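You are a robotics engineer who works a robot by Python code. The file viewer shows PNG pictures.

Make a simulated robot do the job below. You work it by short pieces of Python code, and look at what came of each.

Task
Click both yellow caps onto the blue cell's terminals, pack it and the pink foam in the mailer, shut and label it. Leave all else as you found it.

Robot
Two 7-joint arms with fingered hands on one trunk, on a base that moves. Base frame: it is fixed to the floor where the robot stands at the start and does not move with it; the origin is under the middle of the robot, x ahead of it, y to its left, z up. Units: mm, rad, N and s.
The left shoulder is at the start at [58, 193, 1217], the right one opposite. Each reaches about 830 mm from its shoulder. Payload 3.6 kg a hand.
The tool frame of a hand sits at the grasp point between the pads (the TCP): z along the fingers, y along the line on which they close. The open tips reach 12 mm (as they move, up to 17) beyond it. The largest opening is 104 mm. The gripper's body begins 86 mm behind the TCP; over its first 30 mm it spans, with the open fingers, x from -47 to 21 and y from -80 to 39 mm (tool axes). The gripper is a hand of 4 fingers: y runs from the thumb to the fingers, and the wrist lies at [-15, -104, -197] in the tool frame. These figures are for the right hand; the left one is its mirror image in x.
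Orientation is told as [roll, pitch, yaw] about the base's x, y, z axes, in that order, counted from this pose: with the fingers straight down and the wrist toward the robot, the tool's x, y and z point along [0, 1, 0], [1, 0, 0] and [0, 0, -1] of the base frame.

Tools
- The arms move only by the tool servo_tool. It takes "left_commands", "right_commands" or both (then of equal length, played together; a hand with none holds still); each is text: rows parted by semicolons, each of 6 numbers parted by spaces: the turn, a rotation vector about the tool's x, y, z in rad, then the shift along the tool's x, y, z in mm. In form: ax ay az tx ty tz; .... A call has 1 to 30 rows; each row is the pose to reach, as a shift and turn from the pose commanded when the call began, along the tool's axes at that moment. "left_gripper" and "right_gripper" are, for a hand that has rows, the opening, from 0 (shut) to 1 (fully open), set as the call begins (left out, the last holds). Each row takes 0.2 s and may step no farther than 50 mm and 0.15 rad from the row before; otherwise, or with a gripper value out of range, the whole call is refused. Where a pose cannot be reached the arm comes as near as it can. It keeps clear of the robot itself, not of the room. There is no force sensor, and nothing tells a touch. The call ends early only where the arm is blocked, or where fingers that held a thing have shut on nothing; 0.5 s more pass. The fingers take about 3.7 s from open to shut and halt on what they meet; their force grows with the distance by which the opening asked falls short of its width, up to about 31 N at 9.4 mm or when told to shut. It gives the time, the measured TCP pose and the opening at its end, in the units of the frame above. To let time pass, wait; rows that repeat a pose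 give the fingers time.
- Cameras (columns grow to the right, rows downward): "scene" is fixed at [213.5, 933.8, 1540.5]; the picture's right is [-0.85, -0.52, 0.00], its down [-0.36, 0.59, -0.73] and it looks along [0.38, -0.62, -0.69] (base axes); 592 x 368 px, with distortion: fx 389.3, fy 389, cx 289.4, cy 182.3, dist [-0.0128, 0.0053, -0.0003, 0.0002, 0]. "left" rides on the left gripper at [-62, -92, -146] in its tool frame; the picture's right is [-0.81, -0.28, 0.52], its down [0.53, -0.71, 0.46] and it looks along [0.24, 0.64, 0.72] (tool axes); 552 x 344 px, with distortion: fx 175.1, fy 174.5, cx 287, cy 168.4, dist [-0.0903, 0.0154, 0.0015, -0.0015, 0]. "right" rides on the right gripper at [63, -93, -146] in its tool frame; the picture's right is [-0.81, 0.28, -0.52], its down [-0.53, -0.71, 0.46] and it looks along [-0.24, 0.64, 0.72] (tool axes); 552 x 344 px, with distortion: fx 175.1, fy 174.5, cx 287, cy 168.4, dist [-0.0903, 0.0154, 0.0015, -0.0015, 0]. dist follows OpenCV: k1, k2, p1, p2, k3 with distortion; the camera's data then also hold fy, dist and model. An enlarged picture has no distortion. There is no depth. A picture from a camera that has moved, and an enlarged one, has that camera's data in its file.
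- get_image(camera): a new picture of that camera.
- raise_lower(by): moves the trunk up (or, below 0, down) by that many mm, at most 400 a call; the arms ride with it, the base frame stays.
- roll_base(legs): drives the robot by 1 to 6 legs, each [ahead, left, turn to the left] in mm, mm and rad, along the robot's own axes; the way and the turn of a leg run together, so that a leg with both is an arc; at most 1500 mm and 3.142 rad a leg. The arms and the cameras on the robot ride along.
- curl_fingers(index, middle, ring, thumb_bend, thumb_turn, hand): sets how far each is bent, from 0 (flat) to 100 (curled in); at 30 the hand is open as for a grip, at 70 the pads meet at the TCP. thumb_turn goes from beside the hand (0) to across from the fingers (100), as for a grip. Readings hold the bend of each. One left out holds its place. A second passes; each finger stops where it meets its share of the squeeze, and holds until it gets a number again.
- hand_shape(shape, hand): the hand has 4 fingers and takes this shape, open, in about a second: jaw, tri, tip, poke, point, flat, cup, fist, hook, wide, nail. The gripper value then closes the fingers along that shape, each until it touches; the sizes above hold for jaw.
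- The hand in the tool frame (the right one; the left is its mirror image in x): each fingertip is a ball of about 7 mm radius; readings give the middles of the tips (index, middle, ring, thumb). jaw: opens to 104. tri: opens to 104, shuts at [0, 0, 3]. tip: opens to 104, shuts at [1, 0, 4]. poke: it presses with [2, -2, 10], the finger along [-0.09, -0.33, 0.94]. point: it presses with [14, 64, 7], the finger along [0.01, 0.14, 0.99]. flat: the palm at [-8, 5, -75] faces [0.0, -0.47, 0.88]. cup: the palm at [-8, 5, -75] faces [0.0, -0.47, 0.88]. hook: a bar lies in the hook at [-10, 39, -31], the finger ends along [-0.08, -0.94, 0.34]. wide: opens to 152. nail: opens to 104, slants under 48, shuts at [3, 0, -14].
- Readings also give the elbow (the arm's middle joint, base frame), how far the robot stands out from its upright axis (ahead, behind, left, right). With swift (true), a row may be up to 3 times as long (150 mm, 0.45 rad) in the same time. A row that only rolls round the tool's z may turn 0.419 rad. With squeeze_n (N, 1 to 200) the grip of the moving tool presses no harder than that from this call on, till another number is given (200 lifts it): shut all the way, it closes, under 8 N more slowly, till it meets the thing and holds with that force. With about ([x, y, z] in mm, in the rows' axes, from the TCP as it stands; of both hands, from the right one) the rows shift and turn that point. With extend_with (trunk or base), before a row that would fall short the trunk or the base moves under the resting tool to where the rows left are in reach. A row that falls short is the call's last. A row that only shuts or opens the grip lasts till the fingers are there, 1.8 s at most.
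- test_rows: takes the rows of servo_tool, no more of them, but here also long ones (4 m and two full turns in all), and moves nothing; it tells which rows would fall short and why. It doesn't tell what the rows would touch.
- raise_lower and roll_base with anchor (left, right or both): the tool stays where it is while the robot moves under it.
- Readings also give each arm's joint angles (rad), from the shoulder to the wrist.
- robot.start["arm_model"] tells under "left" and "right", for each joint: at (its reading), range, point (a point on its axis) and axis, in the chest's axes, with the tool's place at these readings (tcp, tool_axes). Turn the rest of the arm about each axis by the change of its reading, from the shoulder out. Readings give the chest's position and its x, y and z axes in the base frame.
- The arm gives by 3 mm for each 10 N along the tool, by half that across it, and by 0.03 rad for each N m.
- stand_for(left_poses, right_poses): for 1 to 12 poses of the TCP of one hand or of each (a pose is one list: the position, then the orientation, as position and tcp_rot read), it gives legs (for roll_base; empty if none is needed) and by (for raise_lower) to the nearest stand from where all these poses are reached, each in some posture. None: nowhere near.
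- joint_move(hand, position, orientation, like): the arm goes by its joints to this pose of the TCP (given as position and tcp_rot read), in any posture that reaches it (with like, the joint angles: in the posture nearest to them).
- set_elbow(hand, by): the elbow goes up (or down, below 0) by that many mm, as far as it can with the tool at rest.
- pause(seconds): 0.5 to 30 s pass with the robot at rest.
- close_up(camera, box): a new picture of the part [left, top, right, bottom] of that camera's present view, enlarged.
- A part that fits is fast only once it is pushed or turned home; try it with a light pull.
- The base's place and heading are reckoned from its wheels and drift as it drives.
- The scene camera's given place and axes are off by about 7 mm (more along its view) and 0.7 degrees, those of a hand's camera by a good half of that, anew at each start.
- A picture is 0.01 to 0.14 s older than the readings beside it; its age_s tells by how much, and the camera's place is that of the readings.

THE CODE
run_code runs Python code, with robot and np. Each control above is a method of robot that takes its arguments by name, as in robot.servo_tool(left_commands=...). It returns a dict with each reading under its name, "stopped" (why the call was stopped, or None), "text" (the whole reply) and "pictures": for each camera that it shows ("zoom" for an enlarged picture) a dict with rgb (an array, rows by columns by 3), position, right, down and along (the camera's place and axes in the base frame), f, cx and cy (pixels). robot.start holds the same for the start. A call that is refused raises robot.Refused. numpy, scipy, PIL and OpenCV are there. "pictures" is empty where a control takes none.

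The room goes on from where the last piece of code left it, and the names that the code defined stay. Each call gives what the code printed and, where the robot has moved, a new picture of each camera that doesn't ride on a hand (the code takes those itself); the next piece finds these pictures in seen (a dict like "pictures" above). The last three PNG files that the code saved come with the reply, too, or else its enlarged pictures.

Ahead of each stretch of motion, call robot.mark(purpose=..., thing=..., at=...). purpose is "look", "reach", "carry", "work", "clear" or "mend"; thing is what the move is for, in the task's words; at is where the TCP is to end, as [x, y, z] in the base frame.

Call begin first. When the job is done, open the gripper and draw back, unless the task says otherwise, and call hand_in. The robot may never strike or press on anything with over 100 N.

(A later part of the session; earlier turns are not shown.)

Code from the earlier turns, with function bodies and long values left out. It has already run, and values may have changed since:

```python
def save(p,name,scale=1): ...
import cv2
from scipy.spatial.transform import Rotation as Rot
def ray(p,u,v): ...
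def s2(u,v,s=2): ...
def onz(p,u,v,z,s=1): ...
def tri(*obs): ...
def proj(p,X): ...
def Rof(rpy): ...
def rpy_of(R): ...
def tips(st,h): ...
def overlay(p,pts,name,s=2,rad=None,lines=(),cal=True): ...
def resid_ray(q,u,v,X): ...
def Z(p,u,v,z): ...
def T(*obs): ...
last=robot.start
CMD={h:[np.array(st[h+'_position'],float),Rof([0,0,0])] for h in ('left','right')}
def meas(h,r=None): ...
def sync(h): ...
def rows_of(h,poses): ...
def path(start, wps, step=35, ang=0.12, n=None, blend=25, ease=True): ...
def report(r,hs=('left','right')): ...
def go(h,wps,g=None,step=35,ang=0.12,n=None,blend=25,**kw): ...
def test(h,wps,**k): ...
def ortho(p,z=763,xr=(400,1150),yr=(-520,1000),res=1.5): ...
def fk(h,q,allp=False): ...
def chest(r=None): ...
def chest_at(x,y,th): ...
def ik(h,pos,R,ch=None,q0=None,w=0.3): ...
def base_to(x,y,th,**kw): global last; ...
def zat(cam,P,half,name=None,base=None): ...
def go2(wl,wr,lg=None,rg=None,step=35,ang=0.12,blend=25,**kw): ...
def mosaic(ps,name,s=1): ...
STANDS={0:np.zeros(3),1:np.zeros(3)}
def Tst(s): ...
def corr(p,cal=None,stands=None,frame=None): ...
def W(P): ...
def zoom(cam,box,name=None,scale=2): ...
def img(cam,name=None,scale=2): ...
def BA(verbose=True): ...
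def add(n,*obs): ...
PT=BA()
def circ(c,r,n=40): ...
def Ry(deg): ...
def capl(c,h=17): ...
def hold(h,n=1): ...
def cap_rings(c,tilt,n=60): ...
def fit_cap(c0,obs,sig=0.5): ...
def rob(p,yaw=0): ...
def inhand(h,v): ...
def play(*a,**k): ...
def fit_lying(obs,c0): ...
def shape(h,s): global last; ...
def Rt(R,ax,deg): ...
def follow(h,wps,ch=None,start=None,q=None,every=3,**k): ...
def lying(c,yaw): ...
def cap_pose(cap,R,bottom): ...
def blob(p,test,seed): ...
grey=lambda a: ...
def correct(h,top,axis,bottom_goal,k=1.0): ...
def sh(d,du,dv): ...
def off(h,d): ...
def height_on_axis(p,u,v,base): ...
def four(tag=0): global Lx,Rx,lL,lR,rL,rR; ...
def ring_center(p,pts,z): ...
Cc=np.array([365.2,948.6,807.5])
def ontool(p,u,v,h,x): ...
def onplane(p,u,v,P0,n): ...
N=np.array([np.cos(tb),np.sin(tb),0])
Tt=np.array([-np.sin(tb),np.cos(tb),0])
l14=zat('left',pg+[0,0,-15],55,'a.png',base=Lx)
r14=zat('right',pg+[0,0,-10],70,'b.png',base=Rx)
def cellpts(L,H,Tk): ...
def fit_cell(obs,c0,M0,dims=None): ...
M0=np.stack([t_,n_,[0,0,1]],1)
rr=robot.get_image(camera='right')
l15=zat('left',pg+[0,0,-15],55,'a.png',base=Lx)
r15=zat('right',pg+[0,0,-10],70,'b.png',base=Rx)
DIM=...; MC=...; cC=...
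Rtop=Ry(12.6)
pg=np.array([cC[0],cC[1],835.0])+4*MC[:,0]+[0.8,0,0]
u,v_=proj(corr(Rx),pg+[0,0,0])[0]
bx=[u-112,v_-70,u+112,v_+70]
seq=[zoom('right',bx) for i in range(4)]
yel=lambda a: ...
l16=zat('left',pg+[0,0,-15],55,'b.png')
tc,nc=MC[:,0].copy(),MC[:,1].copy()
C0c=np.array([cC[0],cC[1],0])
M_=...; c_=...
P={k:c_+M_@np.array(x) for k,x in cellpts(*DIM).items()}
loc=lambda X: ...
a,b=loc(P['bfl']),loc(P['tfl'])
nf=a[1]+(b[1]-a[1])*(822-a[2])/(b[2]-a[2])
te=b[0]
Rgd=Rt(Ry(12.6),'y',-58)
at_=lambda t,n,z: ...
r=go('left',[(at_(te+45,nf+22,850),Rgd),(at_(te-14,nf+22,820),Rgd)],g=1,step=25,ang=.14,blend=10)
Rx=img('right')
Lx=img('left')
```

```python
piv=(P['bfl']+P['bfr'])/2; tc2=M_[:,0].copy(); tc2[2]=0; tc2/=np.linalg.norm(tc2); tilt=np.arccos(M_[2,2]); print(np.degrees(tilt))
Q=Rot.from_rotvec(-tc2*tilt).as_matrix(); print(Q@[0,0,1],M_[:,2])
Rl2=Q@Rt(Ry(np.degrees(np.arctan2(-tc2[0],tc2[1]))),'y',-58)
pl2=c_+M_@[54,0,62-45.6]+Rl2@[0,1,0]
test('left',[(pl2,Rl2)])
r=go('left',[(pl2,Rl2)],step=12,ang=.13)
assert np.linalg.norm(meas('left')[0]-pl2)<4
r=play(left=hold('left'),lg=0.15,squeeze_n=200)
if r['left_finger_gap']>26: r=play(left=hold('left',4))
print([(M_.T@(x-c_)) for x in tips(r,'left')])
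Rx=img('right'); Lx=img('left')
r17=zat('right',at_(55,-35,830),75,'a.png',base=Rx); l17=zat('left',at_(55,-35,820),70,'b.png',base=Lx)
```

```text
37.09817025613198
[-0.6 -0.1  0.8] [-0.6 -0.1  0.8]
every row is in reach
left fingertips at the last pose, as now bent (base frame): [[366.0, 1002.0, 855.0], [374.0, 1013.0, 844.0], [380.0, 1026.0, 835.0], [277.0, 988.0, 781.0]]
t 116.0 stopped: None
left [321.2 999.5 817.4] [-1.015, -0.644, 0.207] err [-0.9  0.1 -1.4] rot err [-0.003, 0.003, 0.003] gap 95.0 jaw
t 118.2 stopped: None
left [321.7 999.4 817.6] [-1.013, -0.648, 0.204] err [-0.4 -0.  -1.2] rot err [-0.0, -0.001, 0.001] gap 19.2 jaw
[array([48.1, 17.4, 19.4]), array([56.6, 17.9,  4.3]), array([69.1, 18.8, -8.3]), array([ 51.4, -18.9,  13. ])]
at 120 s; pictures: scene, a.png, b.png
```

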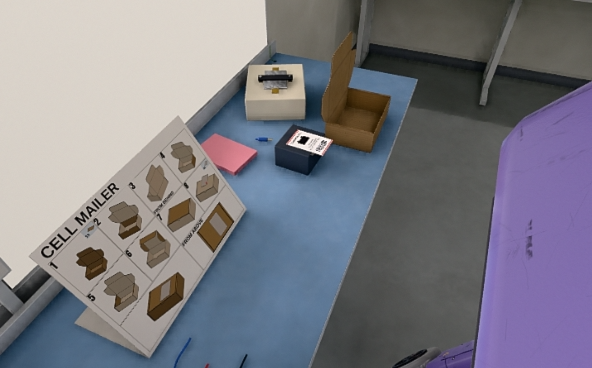

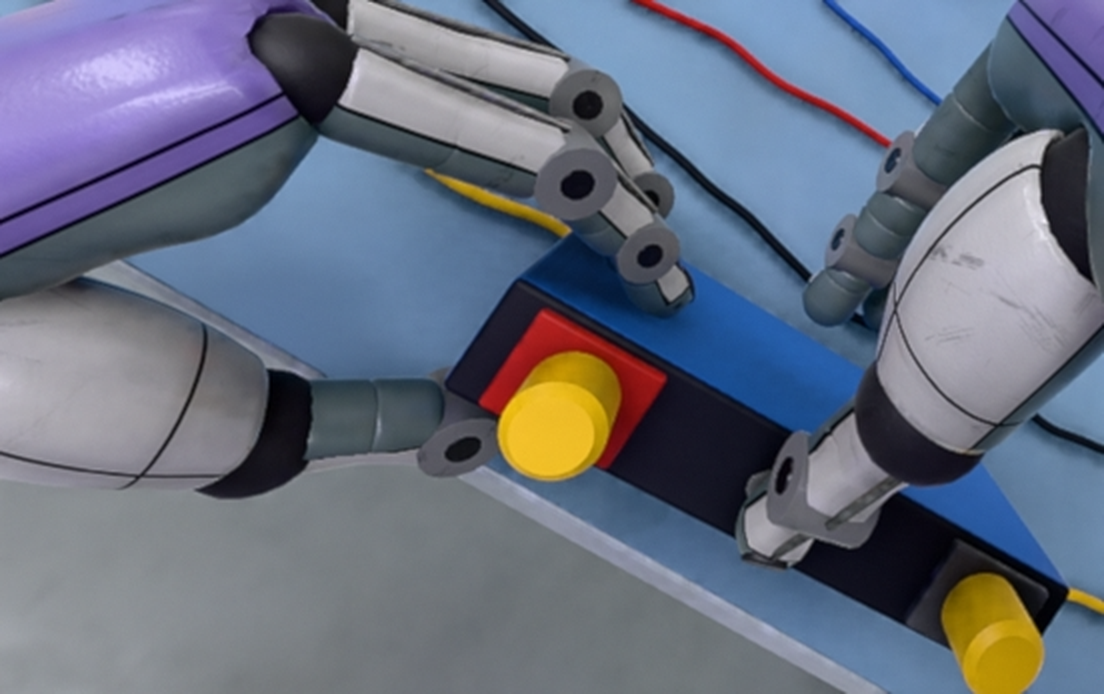

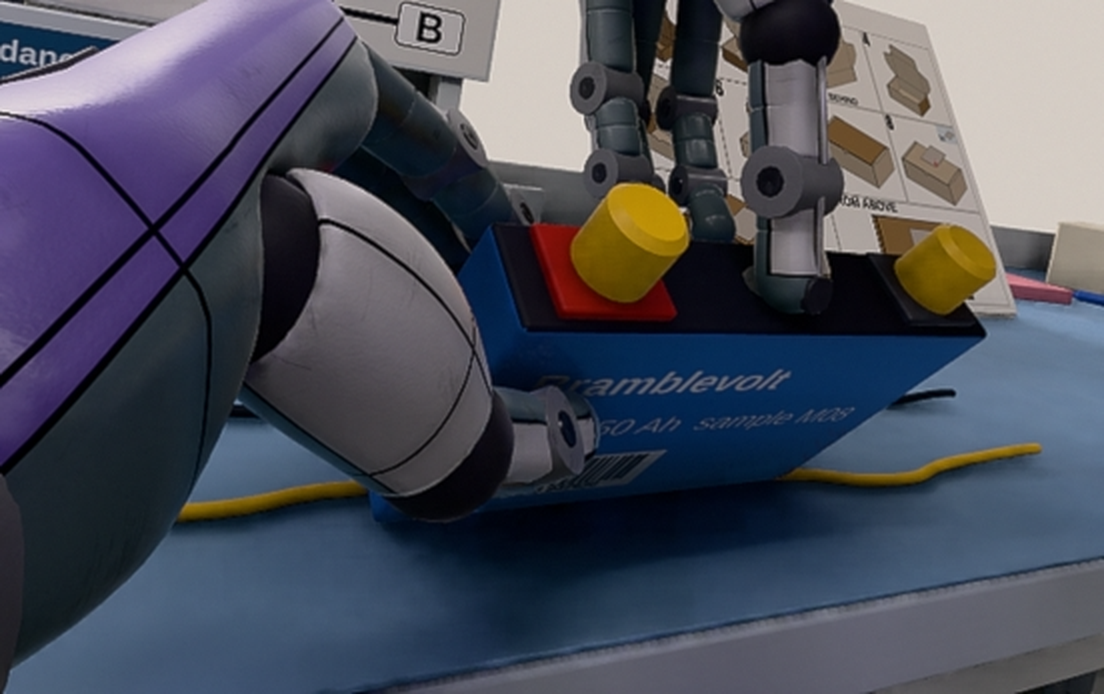

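```python
r=play(right=[off('right',d) for d in ([0,0,3],[0,0,10],[1,0,20],5*nc+[0,0,30],9*nc+[0,0,38])],rg=0.55)
assert meas('right')[0][2]>872
p0,R0l=CMD['left']; ang=tilt+np.radians(1.0)
def about(pose,piv,rv):
    Q=Rot.from_rotvec(rv).as_matrix(); return piv+Q@(pose[0]-piv),Q@pose[1]
r=play(left=[about((p0,R0l),piv,tc2*ang*f) for f in (.08,.22,.38,.54,.7,.84,.94,1)])
Rx=img('right'); Lx=img('left')
r18=zat('right',at_(10,9,830),65,'a.png',base=Rx); l18=zat('left',at_(20,0,820),70,'b.png',base=Lx)
```

```text
t 123.0 stopped: None
right [368.2 959.6 882. ] [0.003, 0.0, 0.223] err [-2.5  1.1  1. ] rot err [0.003, 0.001, 0.003] gap 85.6 wide
t 125.2 stopped: None
left [ 364.3 1007.7  822. ] [-1.016, 0.018, 0.206] err [ 1.8 -0.  -1. ] rot err [-0.004, -0.0, 0.004] gap 20.3 jaw
at 125 s; pictures: scene, a.png, b.png
```

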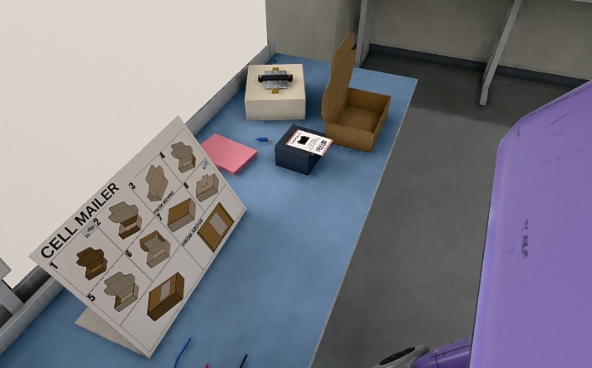

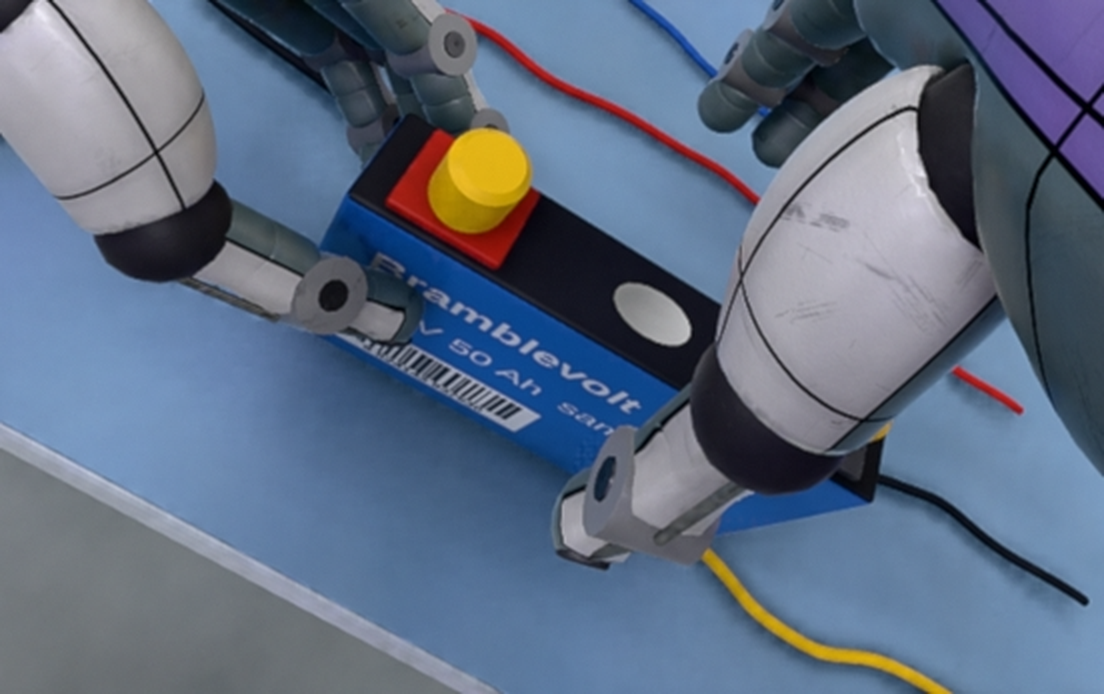

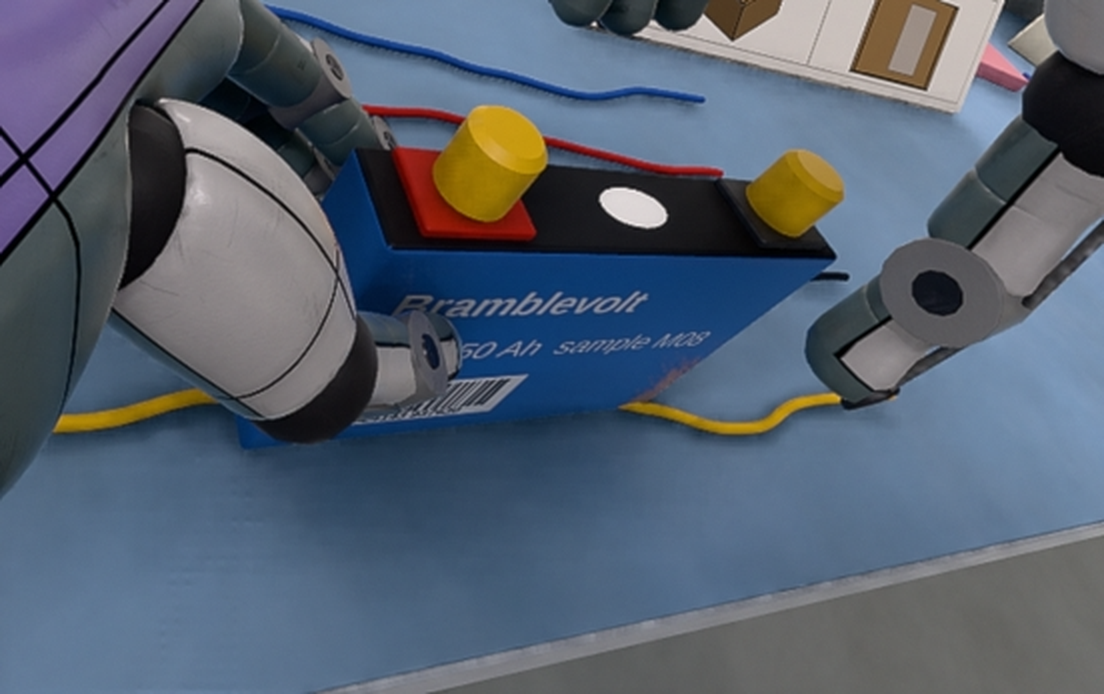

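```python
cC,MC,_=fit_cell([(r18,{'tfl':(348,196),'tbl':(407,112),'tfr':(873,504),'capl':(493,160),'vent':(652,314)}),(l18,{'tfl':(389,250),'tbl':(354,149),'tfr':(837,260),'bfl':(243,450),'capl':(507,135),'capr':(814,172),'vent':(633,207)})],cC,MC,DIM)
yawc=np.degrees(np.arctan2(MC[1,1],MC[0,1])); print(yawc,MC[:,2].round(3).tolist())
assert MC[2,2]>0.997
Rtop=Ry(yawc+1.5); pg=cC+MC@[3,0,0]; pg[2]=835.5; pg+=1.0*MC[:,1]+[1.5,-.8,0]
r=go('right',[(pg,Rtop)],g=0.36,step=12)
assert np.linalg.norm(meas('right')[0]-pg)<4
print([(MC.T@(x-cC)) for x in tips(r,'right')])
r=play(right=hold('right',2),rg=0.06,squeeze_n=200); print(r['right_fingertips'])
Rx=img('right'); Lx=img('left')
r18=zat('right',at_(10,9,830),65,'a.png',base=Rx); l18=zat('left',at_(20,0,820),70,'b.png',base=Lx)
```

```text
centre [374.3 954.6 805.6] rot [-0.1  0.6 -1.2] dims [146.  91.  26.] rms 1.03
11.178762068871988 [0.014, 0.006, 1.0]
t 126.6 stopped: None
right [375.7 957.8 836.6] [0.003, 0.0, 0.223] err [-0.5  0.8  1.1] rot err [0.003, 0.001, 0.002] gap 53.9 wide
[array([ 9.9, 35.3, 27.4]), array([-6.5, 35.5, 27.4]), array([-24.4,  37.4,  31.8]), array([  2.2, -33.2,  28.1])]
t 128.3 stopped: None
right [375.6 955.3 836.4] [0.002, 0.0, 0.22] err [-0.6 -1.7  0.9] rot err [0.002, 0.0, -0.001] gap 14.8 wide
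[[12.5, 14.8, 3.9], [-10.6, 15.7, 3.5], [-26.7, 15.3, 1.2], [0.4, -20.6, 2.4]]
at 128 s; pictures: scene, a.png, b.png
```

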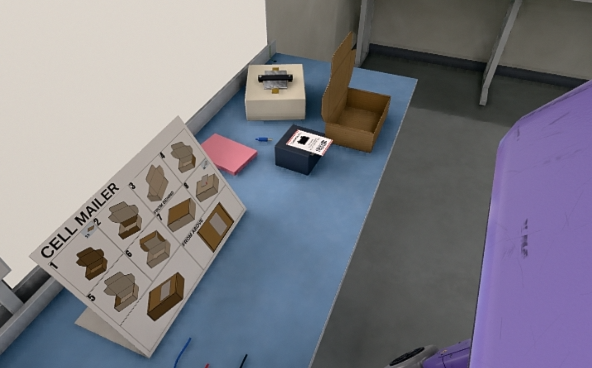

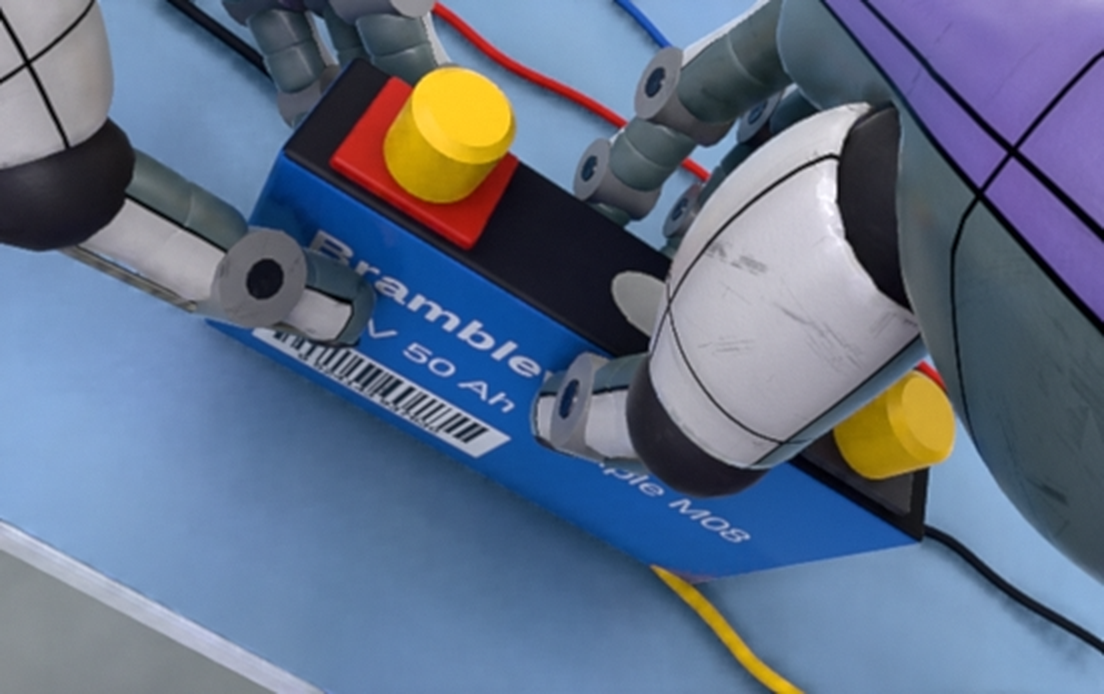

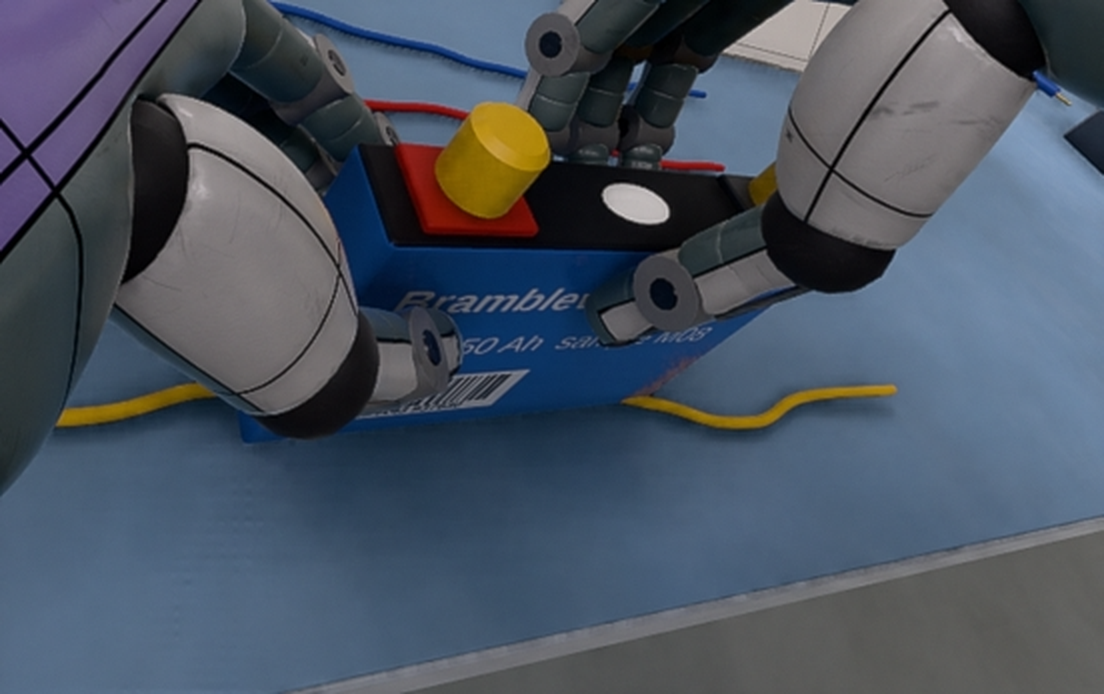

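```python
robot.mark(purpose='carry',thing='blue cell',at=[506,130,836])
def capblob():
    p=zoom('right',[190,130,310,205]); a=p['rgb'].astype(int); m_=((a[...,0]>120)&(a[...,1]>90)&(a[...,2]<80)).astype(np.uint8)
    n,lab,stats,cen=cv2.connectedComponentsWithStats(m_); k=1+np.argmax(stats[1:,4]); return cen[k].round(1).tolist(),int(stats[k,4]),p
print(capblob()[:2])
r=play(left=[off('left',[0,0,z]) for z in (3,9,15)],right=[off('right',[0,0,z]) for z in (3,9,15)]); print(r['right_fingertips'],r['left_fingertips'])
for i in range(3): print(capblob()[:2])
def laypath(lat,edge=400):
    pv,R=rob([edge+61,lat,762],0); n=R[:,1]; t=R[:,0]; p=pv+14*n+[0,0,75]
    return [about((p,R),pv,-t*np.radians(a)) for a in np.linspace(0,90,13)]
for lat in (0,-100,-190):
    ps=laypath(lat); ps.append((ps[-1][0]-35*ps[-1][1][:,2],ps[-1][1])); print(lat); print(robot.test_rows(right_commands=rows_of('right',ps),left_commands=rows_of('left',[rob([400,250,900],-20)]*len(ps)))['text'][:400])
b=capblob(); print(b[:2]); save(b[2],'a.png',2); zat('left',at_(20,0,835),70,'b.png')
```

```text
([272.2, 147.5], 9621)
t 129.4 stopped: None
left [ 364.  1007.8  836.1] [-1.016, 0.019, 0.203] err [ 1.5  0.1 -1.9] rot err [-0.004, 0.001, 0.001] gap 21.0 jaw
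right [375.6 956.3 850.3] [0.001, -0.001, 0.227] err [-0.6 -0.7 -0.2] rot err [0.001, -0.001, 0.006] gap 15.3 wide
[[5.2, 15.5, 3.5], [-9.9, 14.6, 3.7], [-27.1, 14.6, -0.3], [0.3, -20.9, 3.9]] [[-6.9, 17.3, 4.2], [11.0, 17.9, 3.9], [27.8, 18.8, 1.8], [0.6, -18.8, 2.6]]
([281.8, 146.2], 9325)
([281.8, 146.4], 9357)
([281.8, 146.7], 9410)
0
every row is in reach
left fingertips at the last pose, as now bent (base frame): [[258.0, 1158.0, 895.0], [261.0, 1176.0, 894.0], [263.0, 1193.0, 897.0], [223.0, 1168.0, 896.0]]
right fingertips at the last pose, as now bent (base frame): [[264.0, 919.0, 792.0], [268.0, 905.0, 792.0], [269.0, 887.0, 792.0], [265.0, 914.0, 756.0]]
-100
every row is in reach
left fingertips at the last pose, as now bent (base frame): [[258.0, 1158.0, 895.0], [261.0, 1176.0, 894.0], [263.0, 1193.0, 897.0], [223.0, 1168.0, 896.0]]
right fingertips at the last pose, as now bent (base frame): [[291.0, 823.0, 792.0], [295.0, 808.0, 791.0], [296.0, 791.0, 791.0], [292.0, 818.0, 755.0]]
-190
every row is in reach
left fingertips at the last pose, as now bent (base frame): [[258.0, 1158.0, 895.0], [261.0, 1176.0, 894.0], [263.0, 1193.0, 897.0], [223.0, 1168.0, 896.0]]
right fingertips at the last pose, as now bent (base frame): [[315.0, 736.0, 791.0], [319.0, 722.0, 791.0], [320.0, 704.0, 791.0], [317.0, 731.0, 755.0]]
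([281.8, 147.9], 9634)
at 129 s; pictures: scene, a.png, b.png
```

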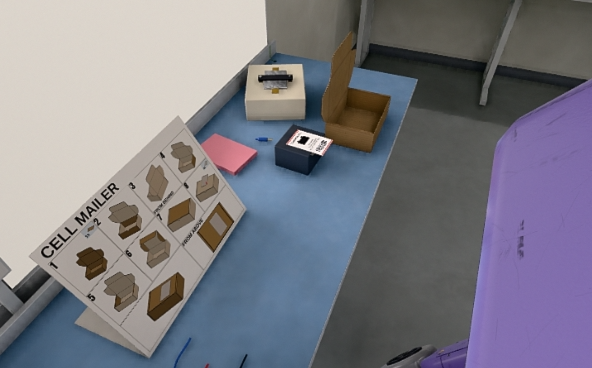

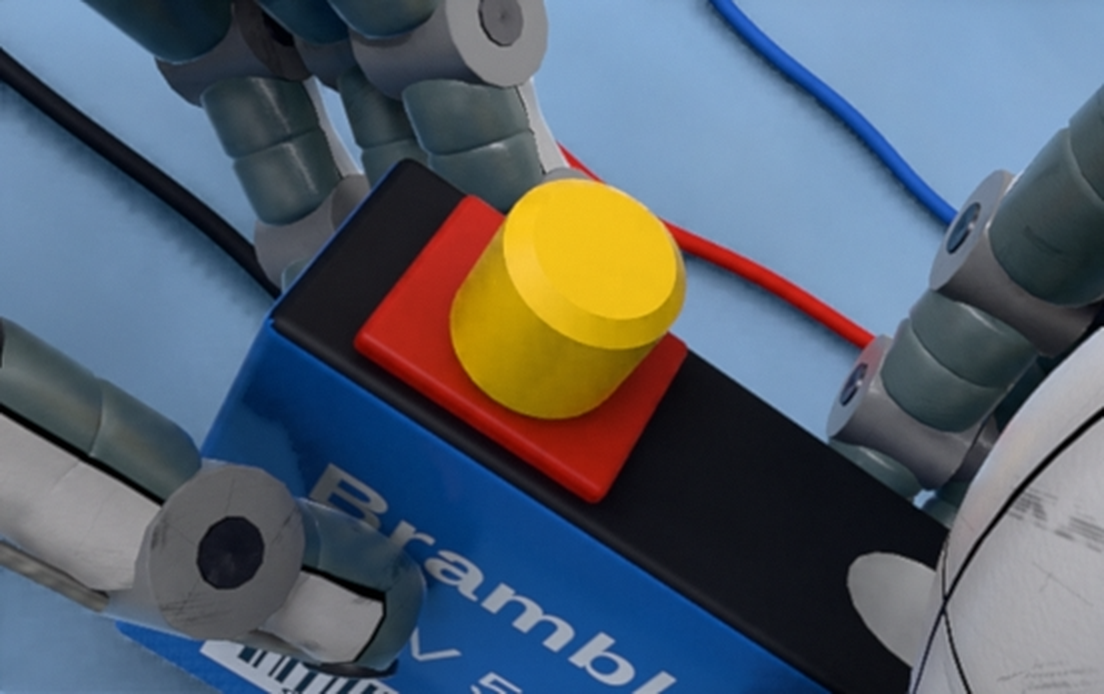

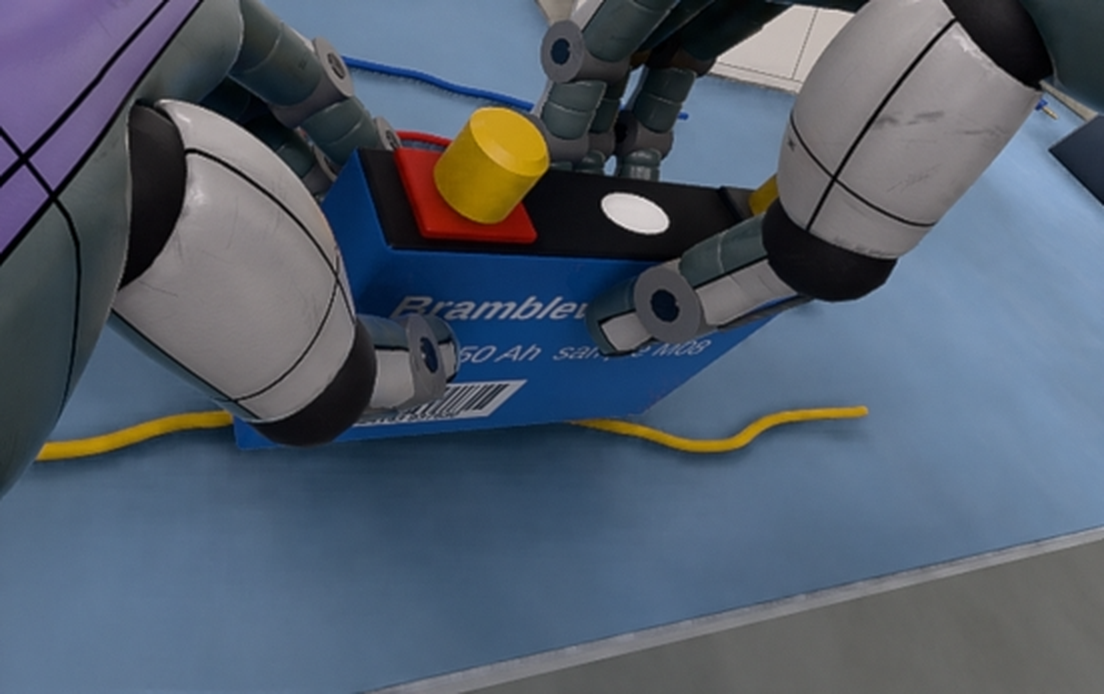

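```python
robot.mark(purpose='carry',thing='blue cell',at=[499,182,850])
r=base_to(43,61,0.232); print(r['right_fingertips'],r['left_fingertips'])
STANDS[3]=np.zeros(3); CUR=3
print(capblob()[:2])
Rx=img('right'); Lx=img('left'); mosaic([Lx,Rx],'c.png')
c=inhand('right',[0,0,25])
r19=zat('right',c+[-15,10,0],85,'a.png',base=Rx); l19=zat('left',c+[0,-10,0],100,'b.png',base=Lx)
```

```text
[np.float64(-73.63946937905226), np.float64(-763.2973735412392), -0.04000000000000001] [45.8, 54.6, 0.24]
t 136.5 stopped: None
left [489.1 233.1 836.3] [-1.017, 0.021, 0.176] err [0. 0. 0.] rot err [0.0, 0.0, 0.0] gap 20.8 jaw
right [499.5 182.6 852.3] [0.002, -0.002, 0.196] err [0. 0. 0.] rot err [0.0, 0.0, 0.0] gap 15.2 wide
[[6.3, 15.0, 3.7], [-9.9, 14.6, 3.7], [-27.1, 14.6, -0.3], [0.3, -20.9, 3.9]] [[-6.3, 17.4, 4.1], [11.0, 17.9, 3.9], [26.7, 19.1, -0.4], [0.6, -18.8, 2.6]]
([279.2, 146.5], 8623)
at 137 s; pictures: scene, c.png, a.png, b.png
```

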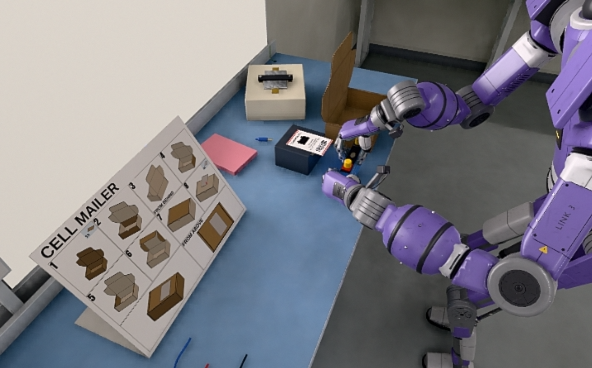

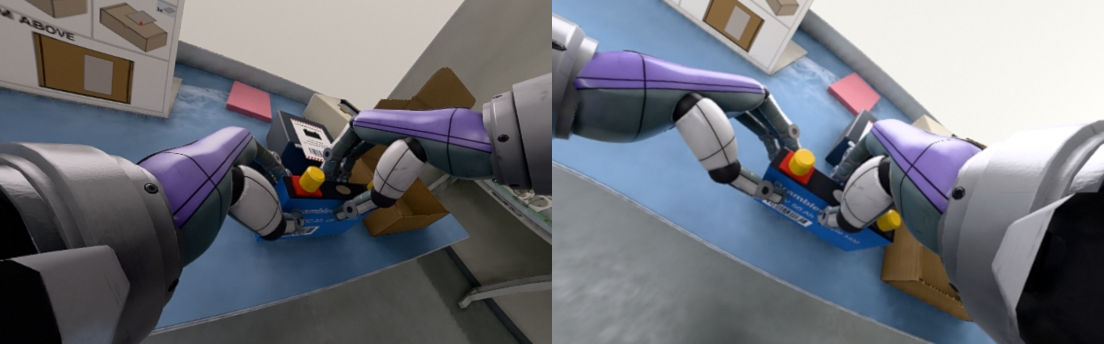

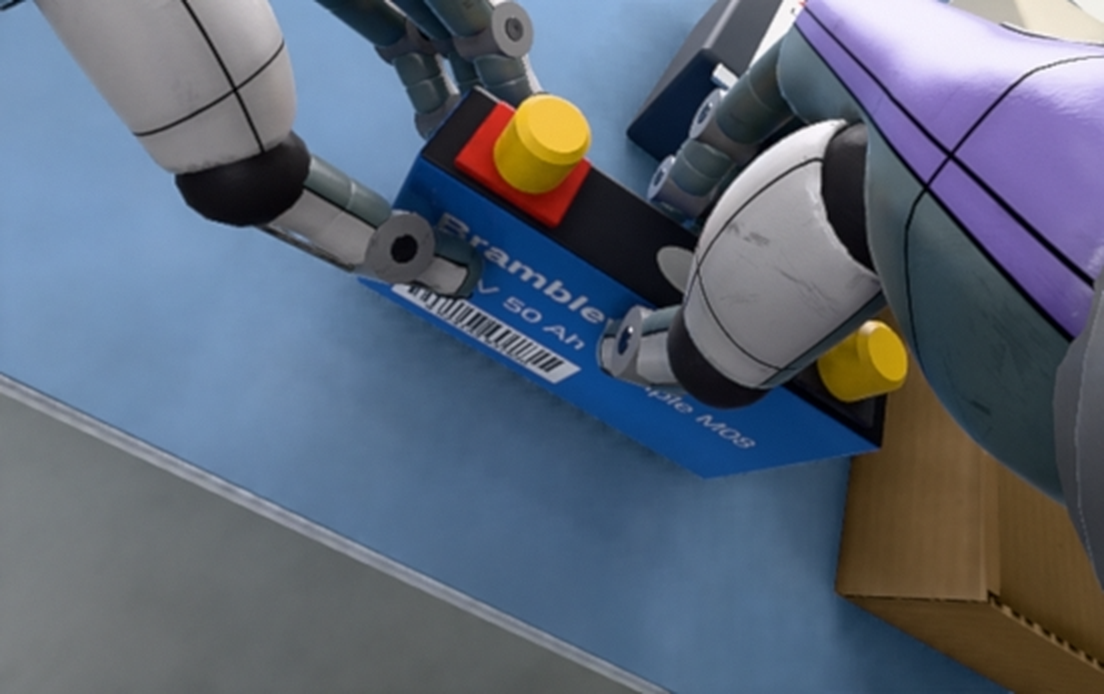

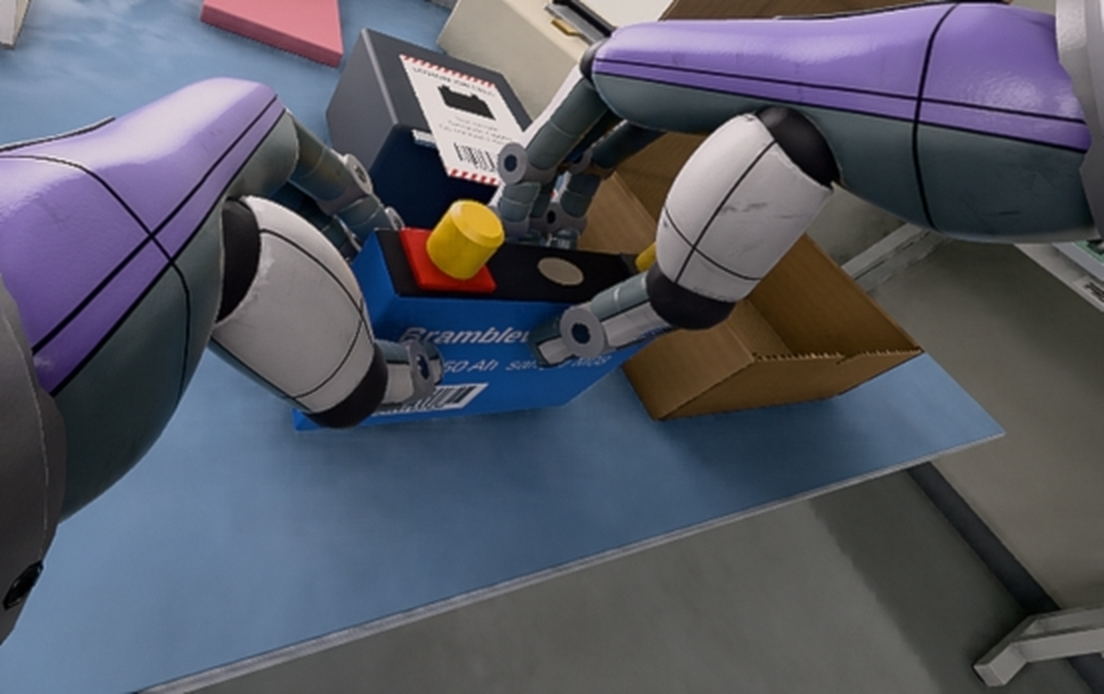

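```python
cC,MC,_=fit_cell([(r19,{'tfl':(419,154),'tbl':(476,85),'bfl':(357,279),'bfr':(706,478),'tfr':(881,450),'capl':(553,124),'capr':(886,353)}),(l19,{'tfl':(396,295),'tbl':(374,229),'bfl':(296,431),'bfr':(563,405),'capl':(476,222),'vent':(560,271)})],inhand('right',[-2,-2,29]),MC,DIM)
print('cell N,T',cC@N,cC@Tt,'yaw',np.degrees(np.arctan2(MC[1,1],MC[0,1])),MC[:,2].round(3).tolist())
E=[Z(r19,0,372,762),Z(r19,350,539,762),Z(r19,672,690,762),Z(l19,137,690,762),Z(l19,600,552,762),Z(l19,1003,432,762)]
print([(round(e@N,1),round(e@Tt)) for e in E])
print('box FLb',Z(r19,836,592,762),Z(l19,657,421,762),'FLt',Z(r19,988,599,833.5),Z(l19,752,361,833.5),PT['FLb'],PT['FLt'])
print([(MC.T@(x-cC)) for x in tips(last,'right')])
```

```text
centre [498.8 181.9 820.7] rot [ 0.4 -0.7 -2.2] dims [146.  91.  26.] rms 0.77
cell N,T 520.9128887275244 102.52986246713573 yaw 9.00601708790914 [0.001, -0.002, 1.0]
[(np.float64(446.0), 233), (np.float64(446.2), 132), (np.float64(447.1), 12), (np.float64(445.6), 227), (np.float64(445.9), 37), (np.float64(446.8), -550)]
box FLb [502.6  25.7 762. ] [500.9  24.6 762. ] FLt [503.2  24.  833.5] [500.4  29.6 833.5] [495.2  21.6 763.2] [494.3  22.1 833.5]
[array([ 7.5, 15.5, 27.9]), array([-8.7, 15.8, 27.9]), array([-25.8,  16.4,  32. ]), array([  0.2, -20.1,  27.6])]
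at 137 s; pictures: none, as the robot has not moved
```

```python
robot.mark(purpose='carry',thing='blue cell',at=[428,171,776])
r=play(left=[off('left',[0,0,-z]) for z in (5,10,13.5)],right=[off('right',[0,0,-z]) for z in (5,10,13.5)])
print(capblob()[:2])
robot.mark(purpose='clear',thing='blue cell',at=[440,350,885])
r=play(left=hold('left'),lg=0.42,quiet=True)
zl_=CMD['left'][1][:,2]
r=go('left',[off('left',-45*zl_),(490*N+275*Tt+[0,0,885],Rt(Ry(-5),'y',-15))],g=1,step=25,blend=12)
print(capblob()[:2])
pv=cC-12.25*MC[:,1]; pv[2]=762; ax=MC[:,0].copy(); ax[2]=0
ps=[about(tuple(CMD['right']),pv,-ax*np.radians(a)) for a in (3,9,16,23.5,31,38.5,46,53.5,61,68,74,79,83,86,88,89)]
print(robot.test_rows(right_commands=rows_of('right',ps))['text'])
robot.mark(purpose='carry',thing='blue cell',at=[float(x) for x in ps[-1][0]])
r=play(right=ps); print(r['right_fingertips'],r['right_elbow'],r['chest position']); print(capblob()[:2])
Rx=img('right'); Lx=img('left'); c=pv-45*N+[0,0,12]
r20=zat('right',c-20*N,75,'a.png',base=Rx); l20=zat('left',c,55,'b.png',base=Lx); s20=zat('scene',c,32,'c.png')
```

```text
t 137.4 stopped: None
left [490.  234.2 822.4] [-1.017, 0.021, 0.175] err [ 0.9  1.1 -0.4] rot err [-0.0, 0.0, -0.001] gap 21.4 jaw
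right [500.8 183.4 837.5] [0.002, -0.002, 0.196] err [ 1.3  0.8 -1.3] rot err [0.0, 0.0, 0.0] gap 15.2 wide
([278.5, 148.0], 9011)
t 141.4 stopped: None
left [441.8 348.9 886.4] [-0.263, -0.001, -0.085] err [0.2 1.4 1.4] rot err [-0.001, -0.001, 0.002] gap 96.0 jaw
([281.0, 138.7], 8868)
every row is in reach
right fingertips at the last pose, as now bent (base frame): [[414.0, 177.0, 791.0], [417.0, 159.0, 792.0], [416.0, 143.0, 791.0], [414.0, 169.0, 755.0]]
t 145.7 stopped: None
right [410.1 168.8 777.5] [-1.122, -1.53, 1.289] err [-0.9  0.2  1.1] rot err [0.002, 0.002, 0.007] gap 15.7 wide
[[5.8, 15.1, 3.8], [-11.1, 14.5, 3.8], [-27.1, 14.6, -0.3], [0.8, -20.8, 2.4]] [188.9, -43.6, 914.7] [84.6, 67.2, 1224.7]
([286.5, 127.2], 4690)
at 148 s; pictures: scene, a.png, b.png, c.png
```

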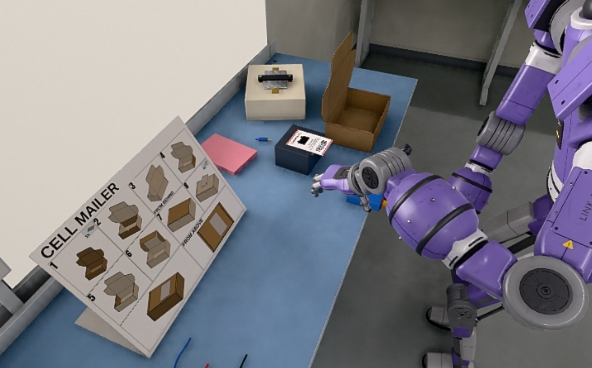

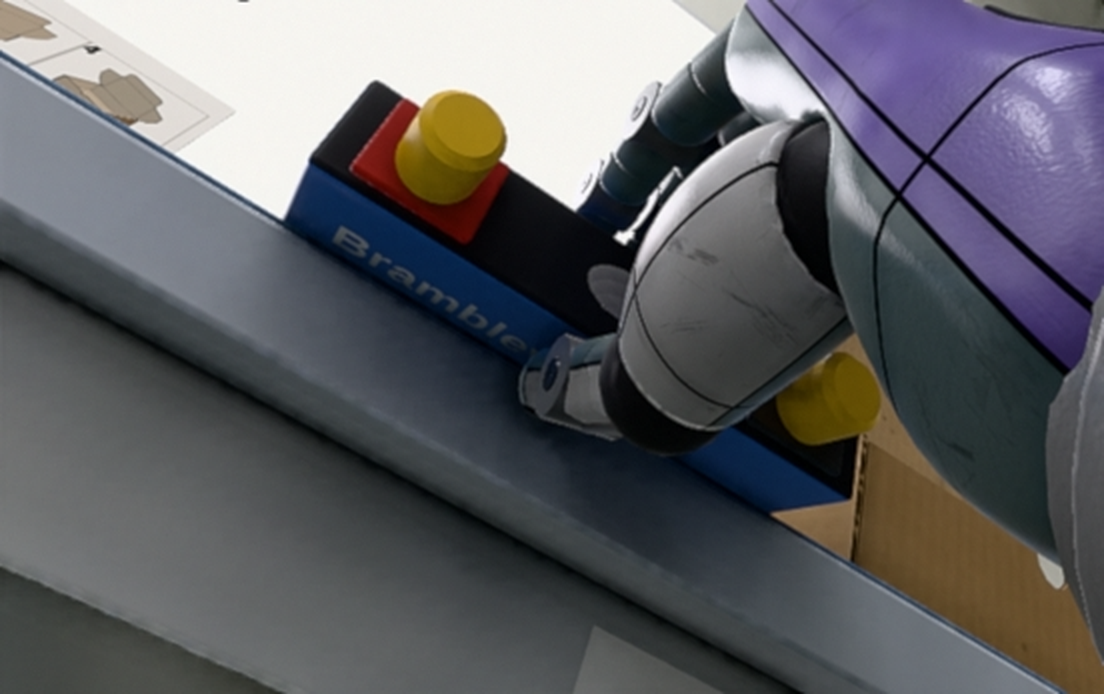

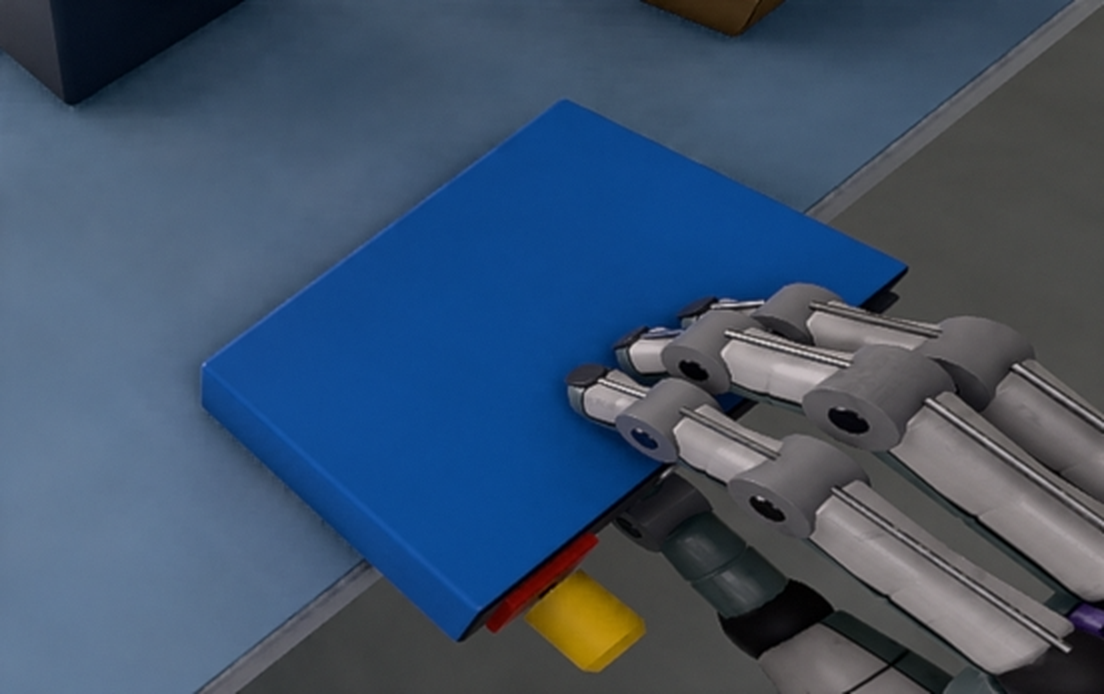

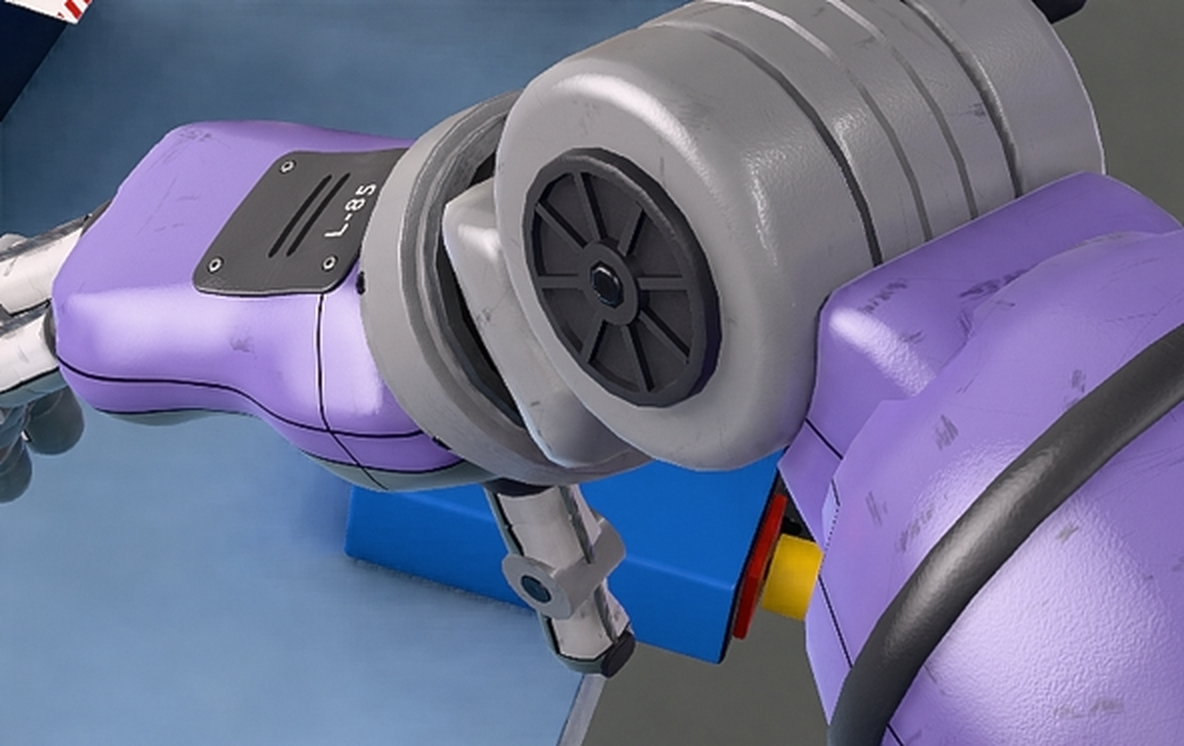

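```python
Mf=Rot.from_rotvec(-ax*np.pi/2).as_matrix()@MC
cC,MC,_=fit_cell([(r20,{'tfl':(308,160),'tbl':(375,78),'tfr':(851,499),'capl':(465,124),'capr':(853,385)}),(l20,{'tfl':(459,643),'tbl':(477,612),'bfl':(200,403),'bbl':(201,364),'bbr':(564,96),'tbr':(909,268)})],pv-45*N+[0,0,12],Mf,DIM)
E=[Z(l20,195,690,762),Z(l20,358,561,762),Z(l20,806,211,762),Z(l20,1072,0,762)]
print(cC@N,cC@Tt,MC.round(3).tolist(),[round(e@N,1) for e in E])
assert cC@N-np.mean([e@N for e in E])>11
robot.mark(purpose='clear',thing='blue cell',at=[float(x) for x in rob([375,-215,905])[0]])
r=play(right=[off('right',[0,0,-.5])],rg=0.33)
R_=CMD['right'][1]
wr=[off('right',-48*N),(CMD['right'][0]-65*N-60*Tt+[0,0,60],Rt(R_,'x',25)),rob([375,-215,905],0)]
test('right',wr,step=25,ang=.14,blend=12)
print(robot.stand_for(left_poses=[[452,173,774,0,0,.155],[600,-75,776,0,0,.142],[880,263,765,0,0,1.57],[880,263,900,0,0,1.57]])['text'])
l21=zat('left',cC,55,'a.png')
```

```text
centre [439.8 170.7 776. ] rot [-0.1 -0.  -0.3] dims [146.  91.  26.] rms 0.87
460.96006982084305 100.60111639187598 [[-0.154, 0.0, -0.988], [0.988, 0.002, -0.154], [-0.001, 1.0, 0.001]] [np.float64(445.0), np.float64(445.3), np.float64(445.2), np.float64(445.8)]
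t 149.8 stopped: None
right [411.  169.1 774.1] [-1.032, -1.525, 1.19] err [ 0.   0.5 -1.8] rot err [-0.002, 0.008, -0.002] gap 52.9 wide
right hand would fall short: row 12, 13, 14, 15 (row 12: joint 4 at its end (1 is at the shoulder); short by 24.0 mm and 0.14 rad; another posture of the arm reaches the last pose; with extend_with the robot looks for a place from which the rows are in reach)
right fingertips at the last pose, as now bent (base frame): [[492.0, -51.0, 900.0], [496.0, -68.0, 900.0], [500.0, -84.0, 904.0], [426.0, -74.0, 901.0]]
legs: [[225.0, -225.0, 0.0], [0.0, 0.0, -0.524]]
by: 0.0
at 151 s; pictures: scene, a.png
```

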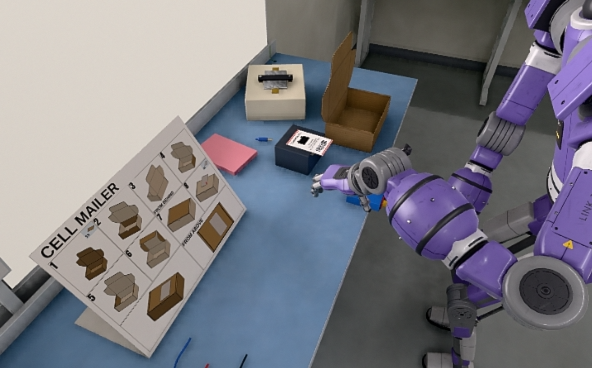

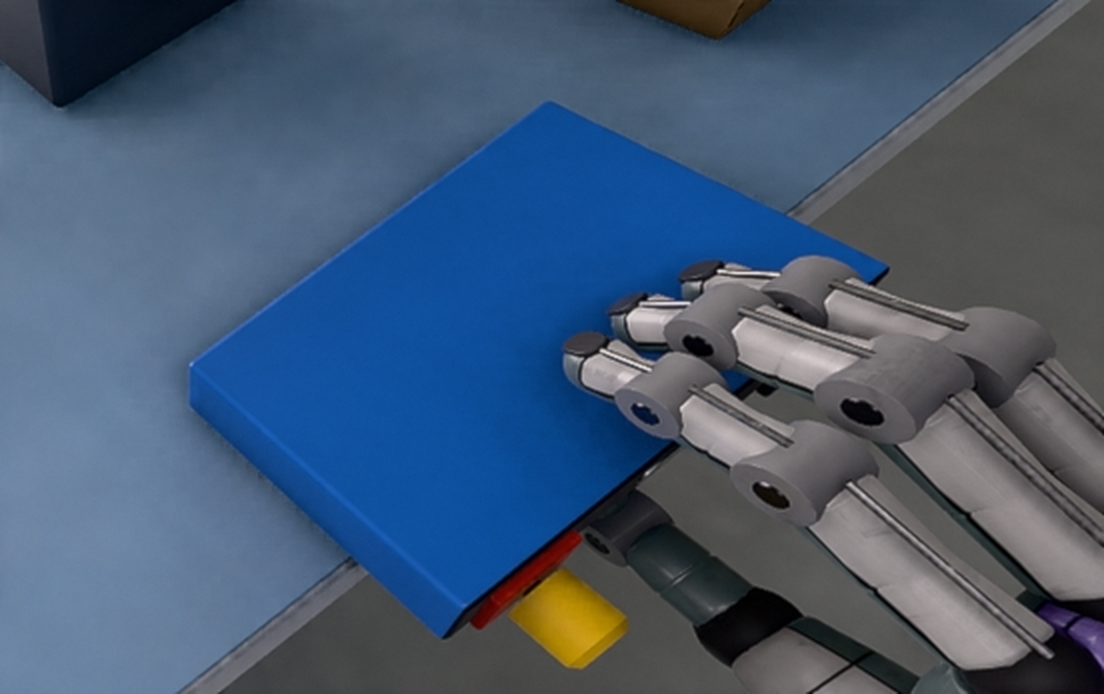

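```python
NT=lambda n,t,z:n*N+t*Tt+np.array([0,0,z])
wr=[off('right',-58*N),(NT(350,50,845),Rt(R_,'x',22)),(NT(440,-205,882),Rt(Ry(14),'x',-8))]
Rcl=Ry(8.9); wl=[(NT(480,240,885),CMD['left'][1]),(NT(461,99,850),Rcl)]
pr_=path(CMD['right'],wr,28,.14,blend=12); pl_=path(CMD['left'],wl,28,.14,n=len(pr_)-5); pl_=hold('left',5)+pl_
t=robot.test_rows(left_commands=rows_of('left',pl_),right_commands=rows_of('right',pr_))['text']; print(t)
if t.startswith('every'):
    r=play(left=pl_,right=pr_,lg=1)
    print(r['left_fingertips'],r['left_bend'])
    Lx=img('left'); Rx=img('right'); l22=zat('left',cC,70,'a.png',base=Lx); save(Rx,'b.png',2); save(Lx,'c.png',2); L22,R22=Lx,Rx
    for b in [(245,-10,-20),(270,-40,-22),(300,-90,-16),(280,-70,-25)]:
        ch=chest_at(b[0],b[1],np.radians(b[2])); out=[]; q=None
        for P_,R2_ in [([440,171,774],Rcl),([440,171,865],Rcl),([600,-75,865],Rcl),([600,-75,776],Rcl),([560,200,890],Ry(50)),([880,263,880],Ry(90)),([880,263,768],Ry(90))]:
            q,e,pts=ik('left',P_,R2_,ch,q0=q); out.append((round(e),round(q[3],2),round(q[5],2)))
        print(b,round(np.array([b[0],b[1],0])@N),[tuple(map(float,o)) for o in out],pts[3])
```

```text
right hand would fall short: row 14, 15, 16, 17 (row 14: joint 4 at its end (1 is at the shoulder); short by 17.0 mm and 0.07 rad; another posture of the arm reaches the last pose; with extend_with the robot looks for a place from which the rows are in reach)
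left fingertips at the last pose, as now bent (base frame): [[499.0, 173.0, 847.0], [497.0, 190.0, 847.0], [495.0, 206.0, 851.0], [382.0, 160.0, 848.0]]
right fingertips at the last pose, as now bent (base frame): [[497.0, -121.0, 882.0], [501.0, -137.0, 882.0], [505.0, -154.0, 886.0], [437.0, -142.0, 874.0]]
at 153 s; pictures: scene
```

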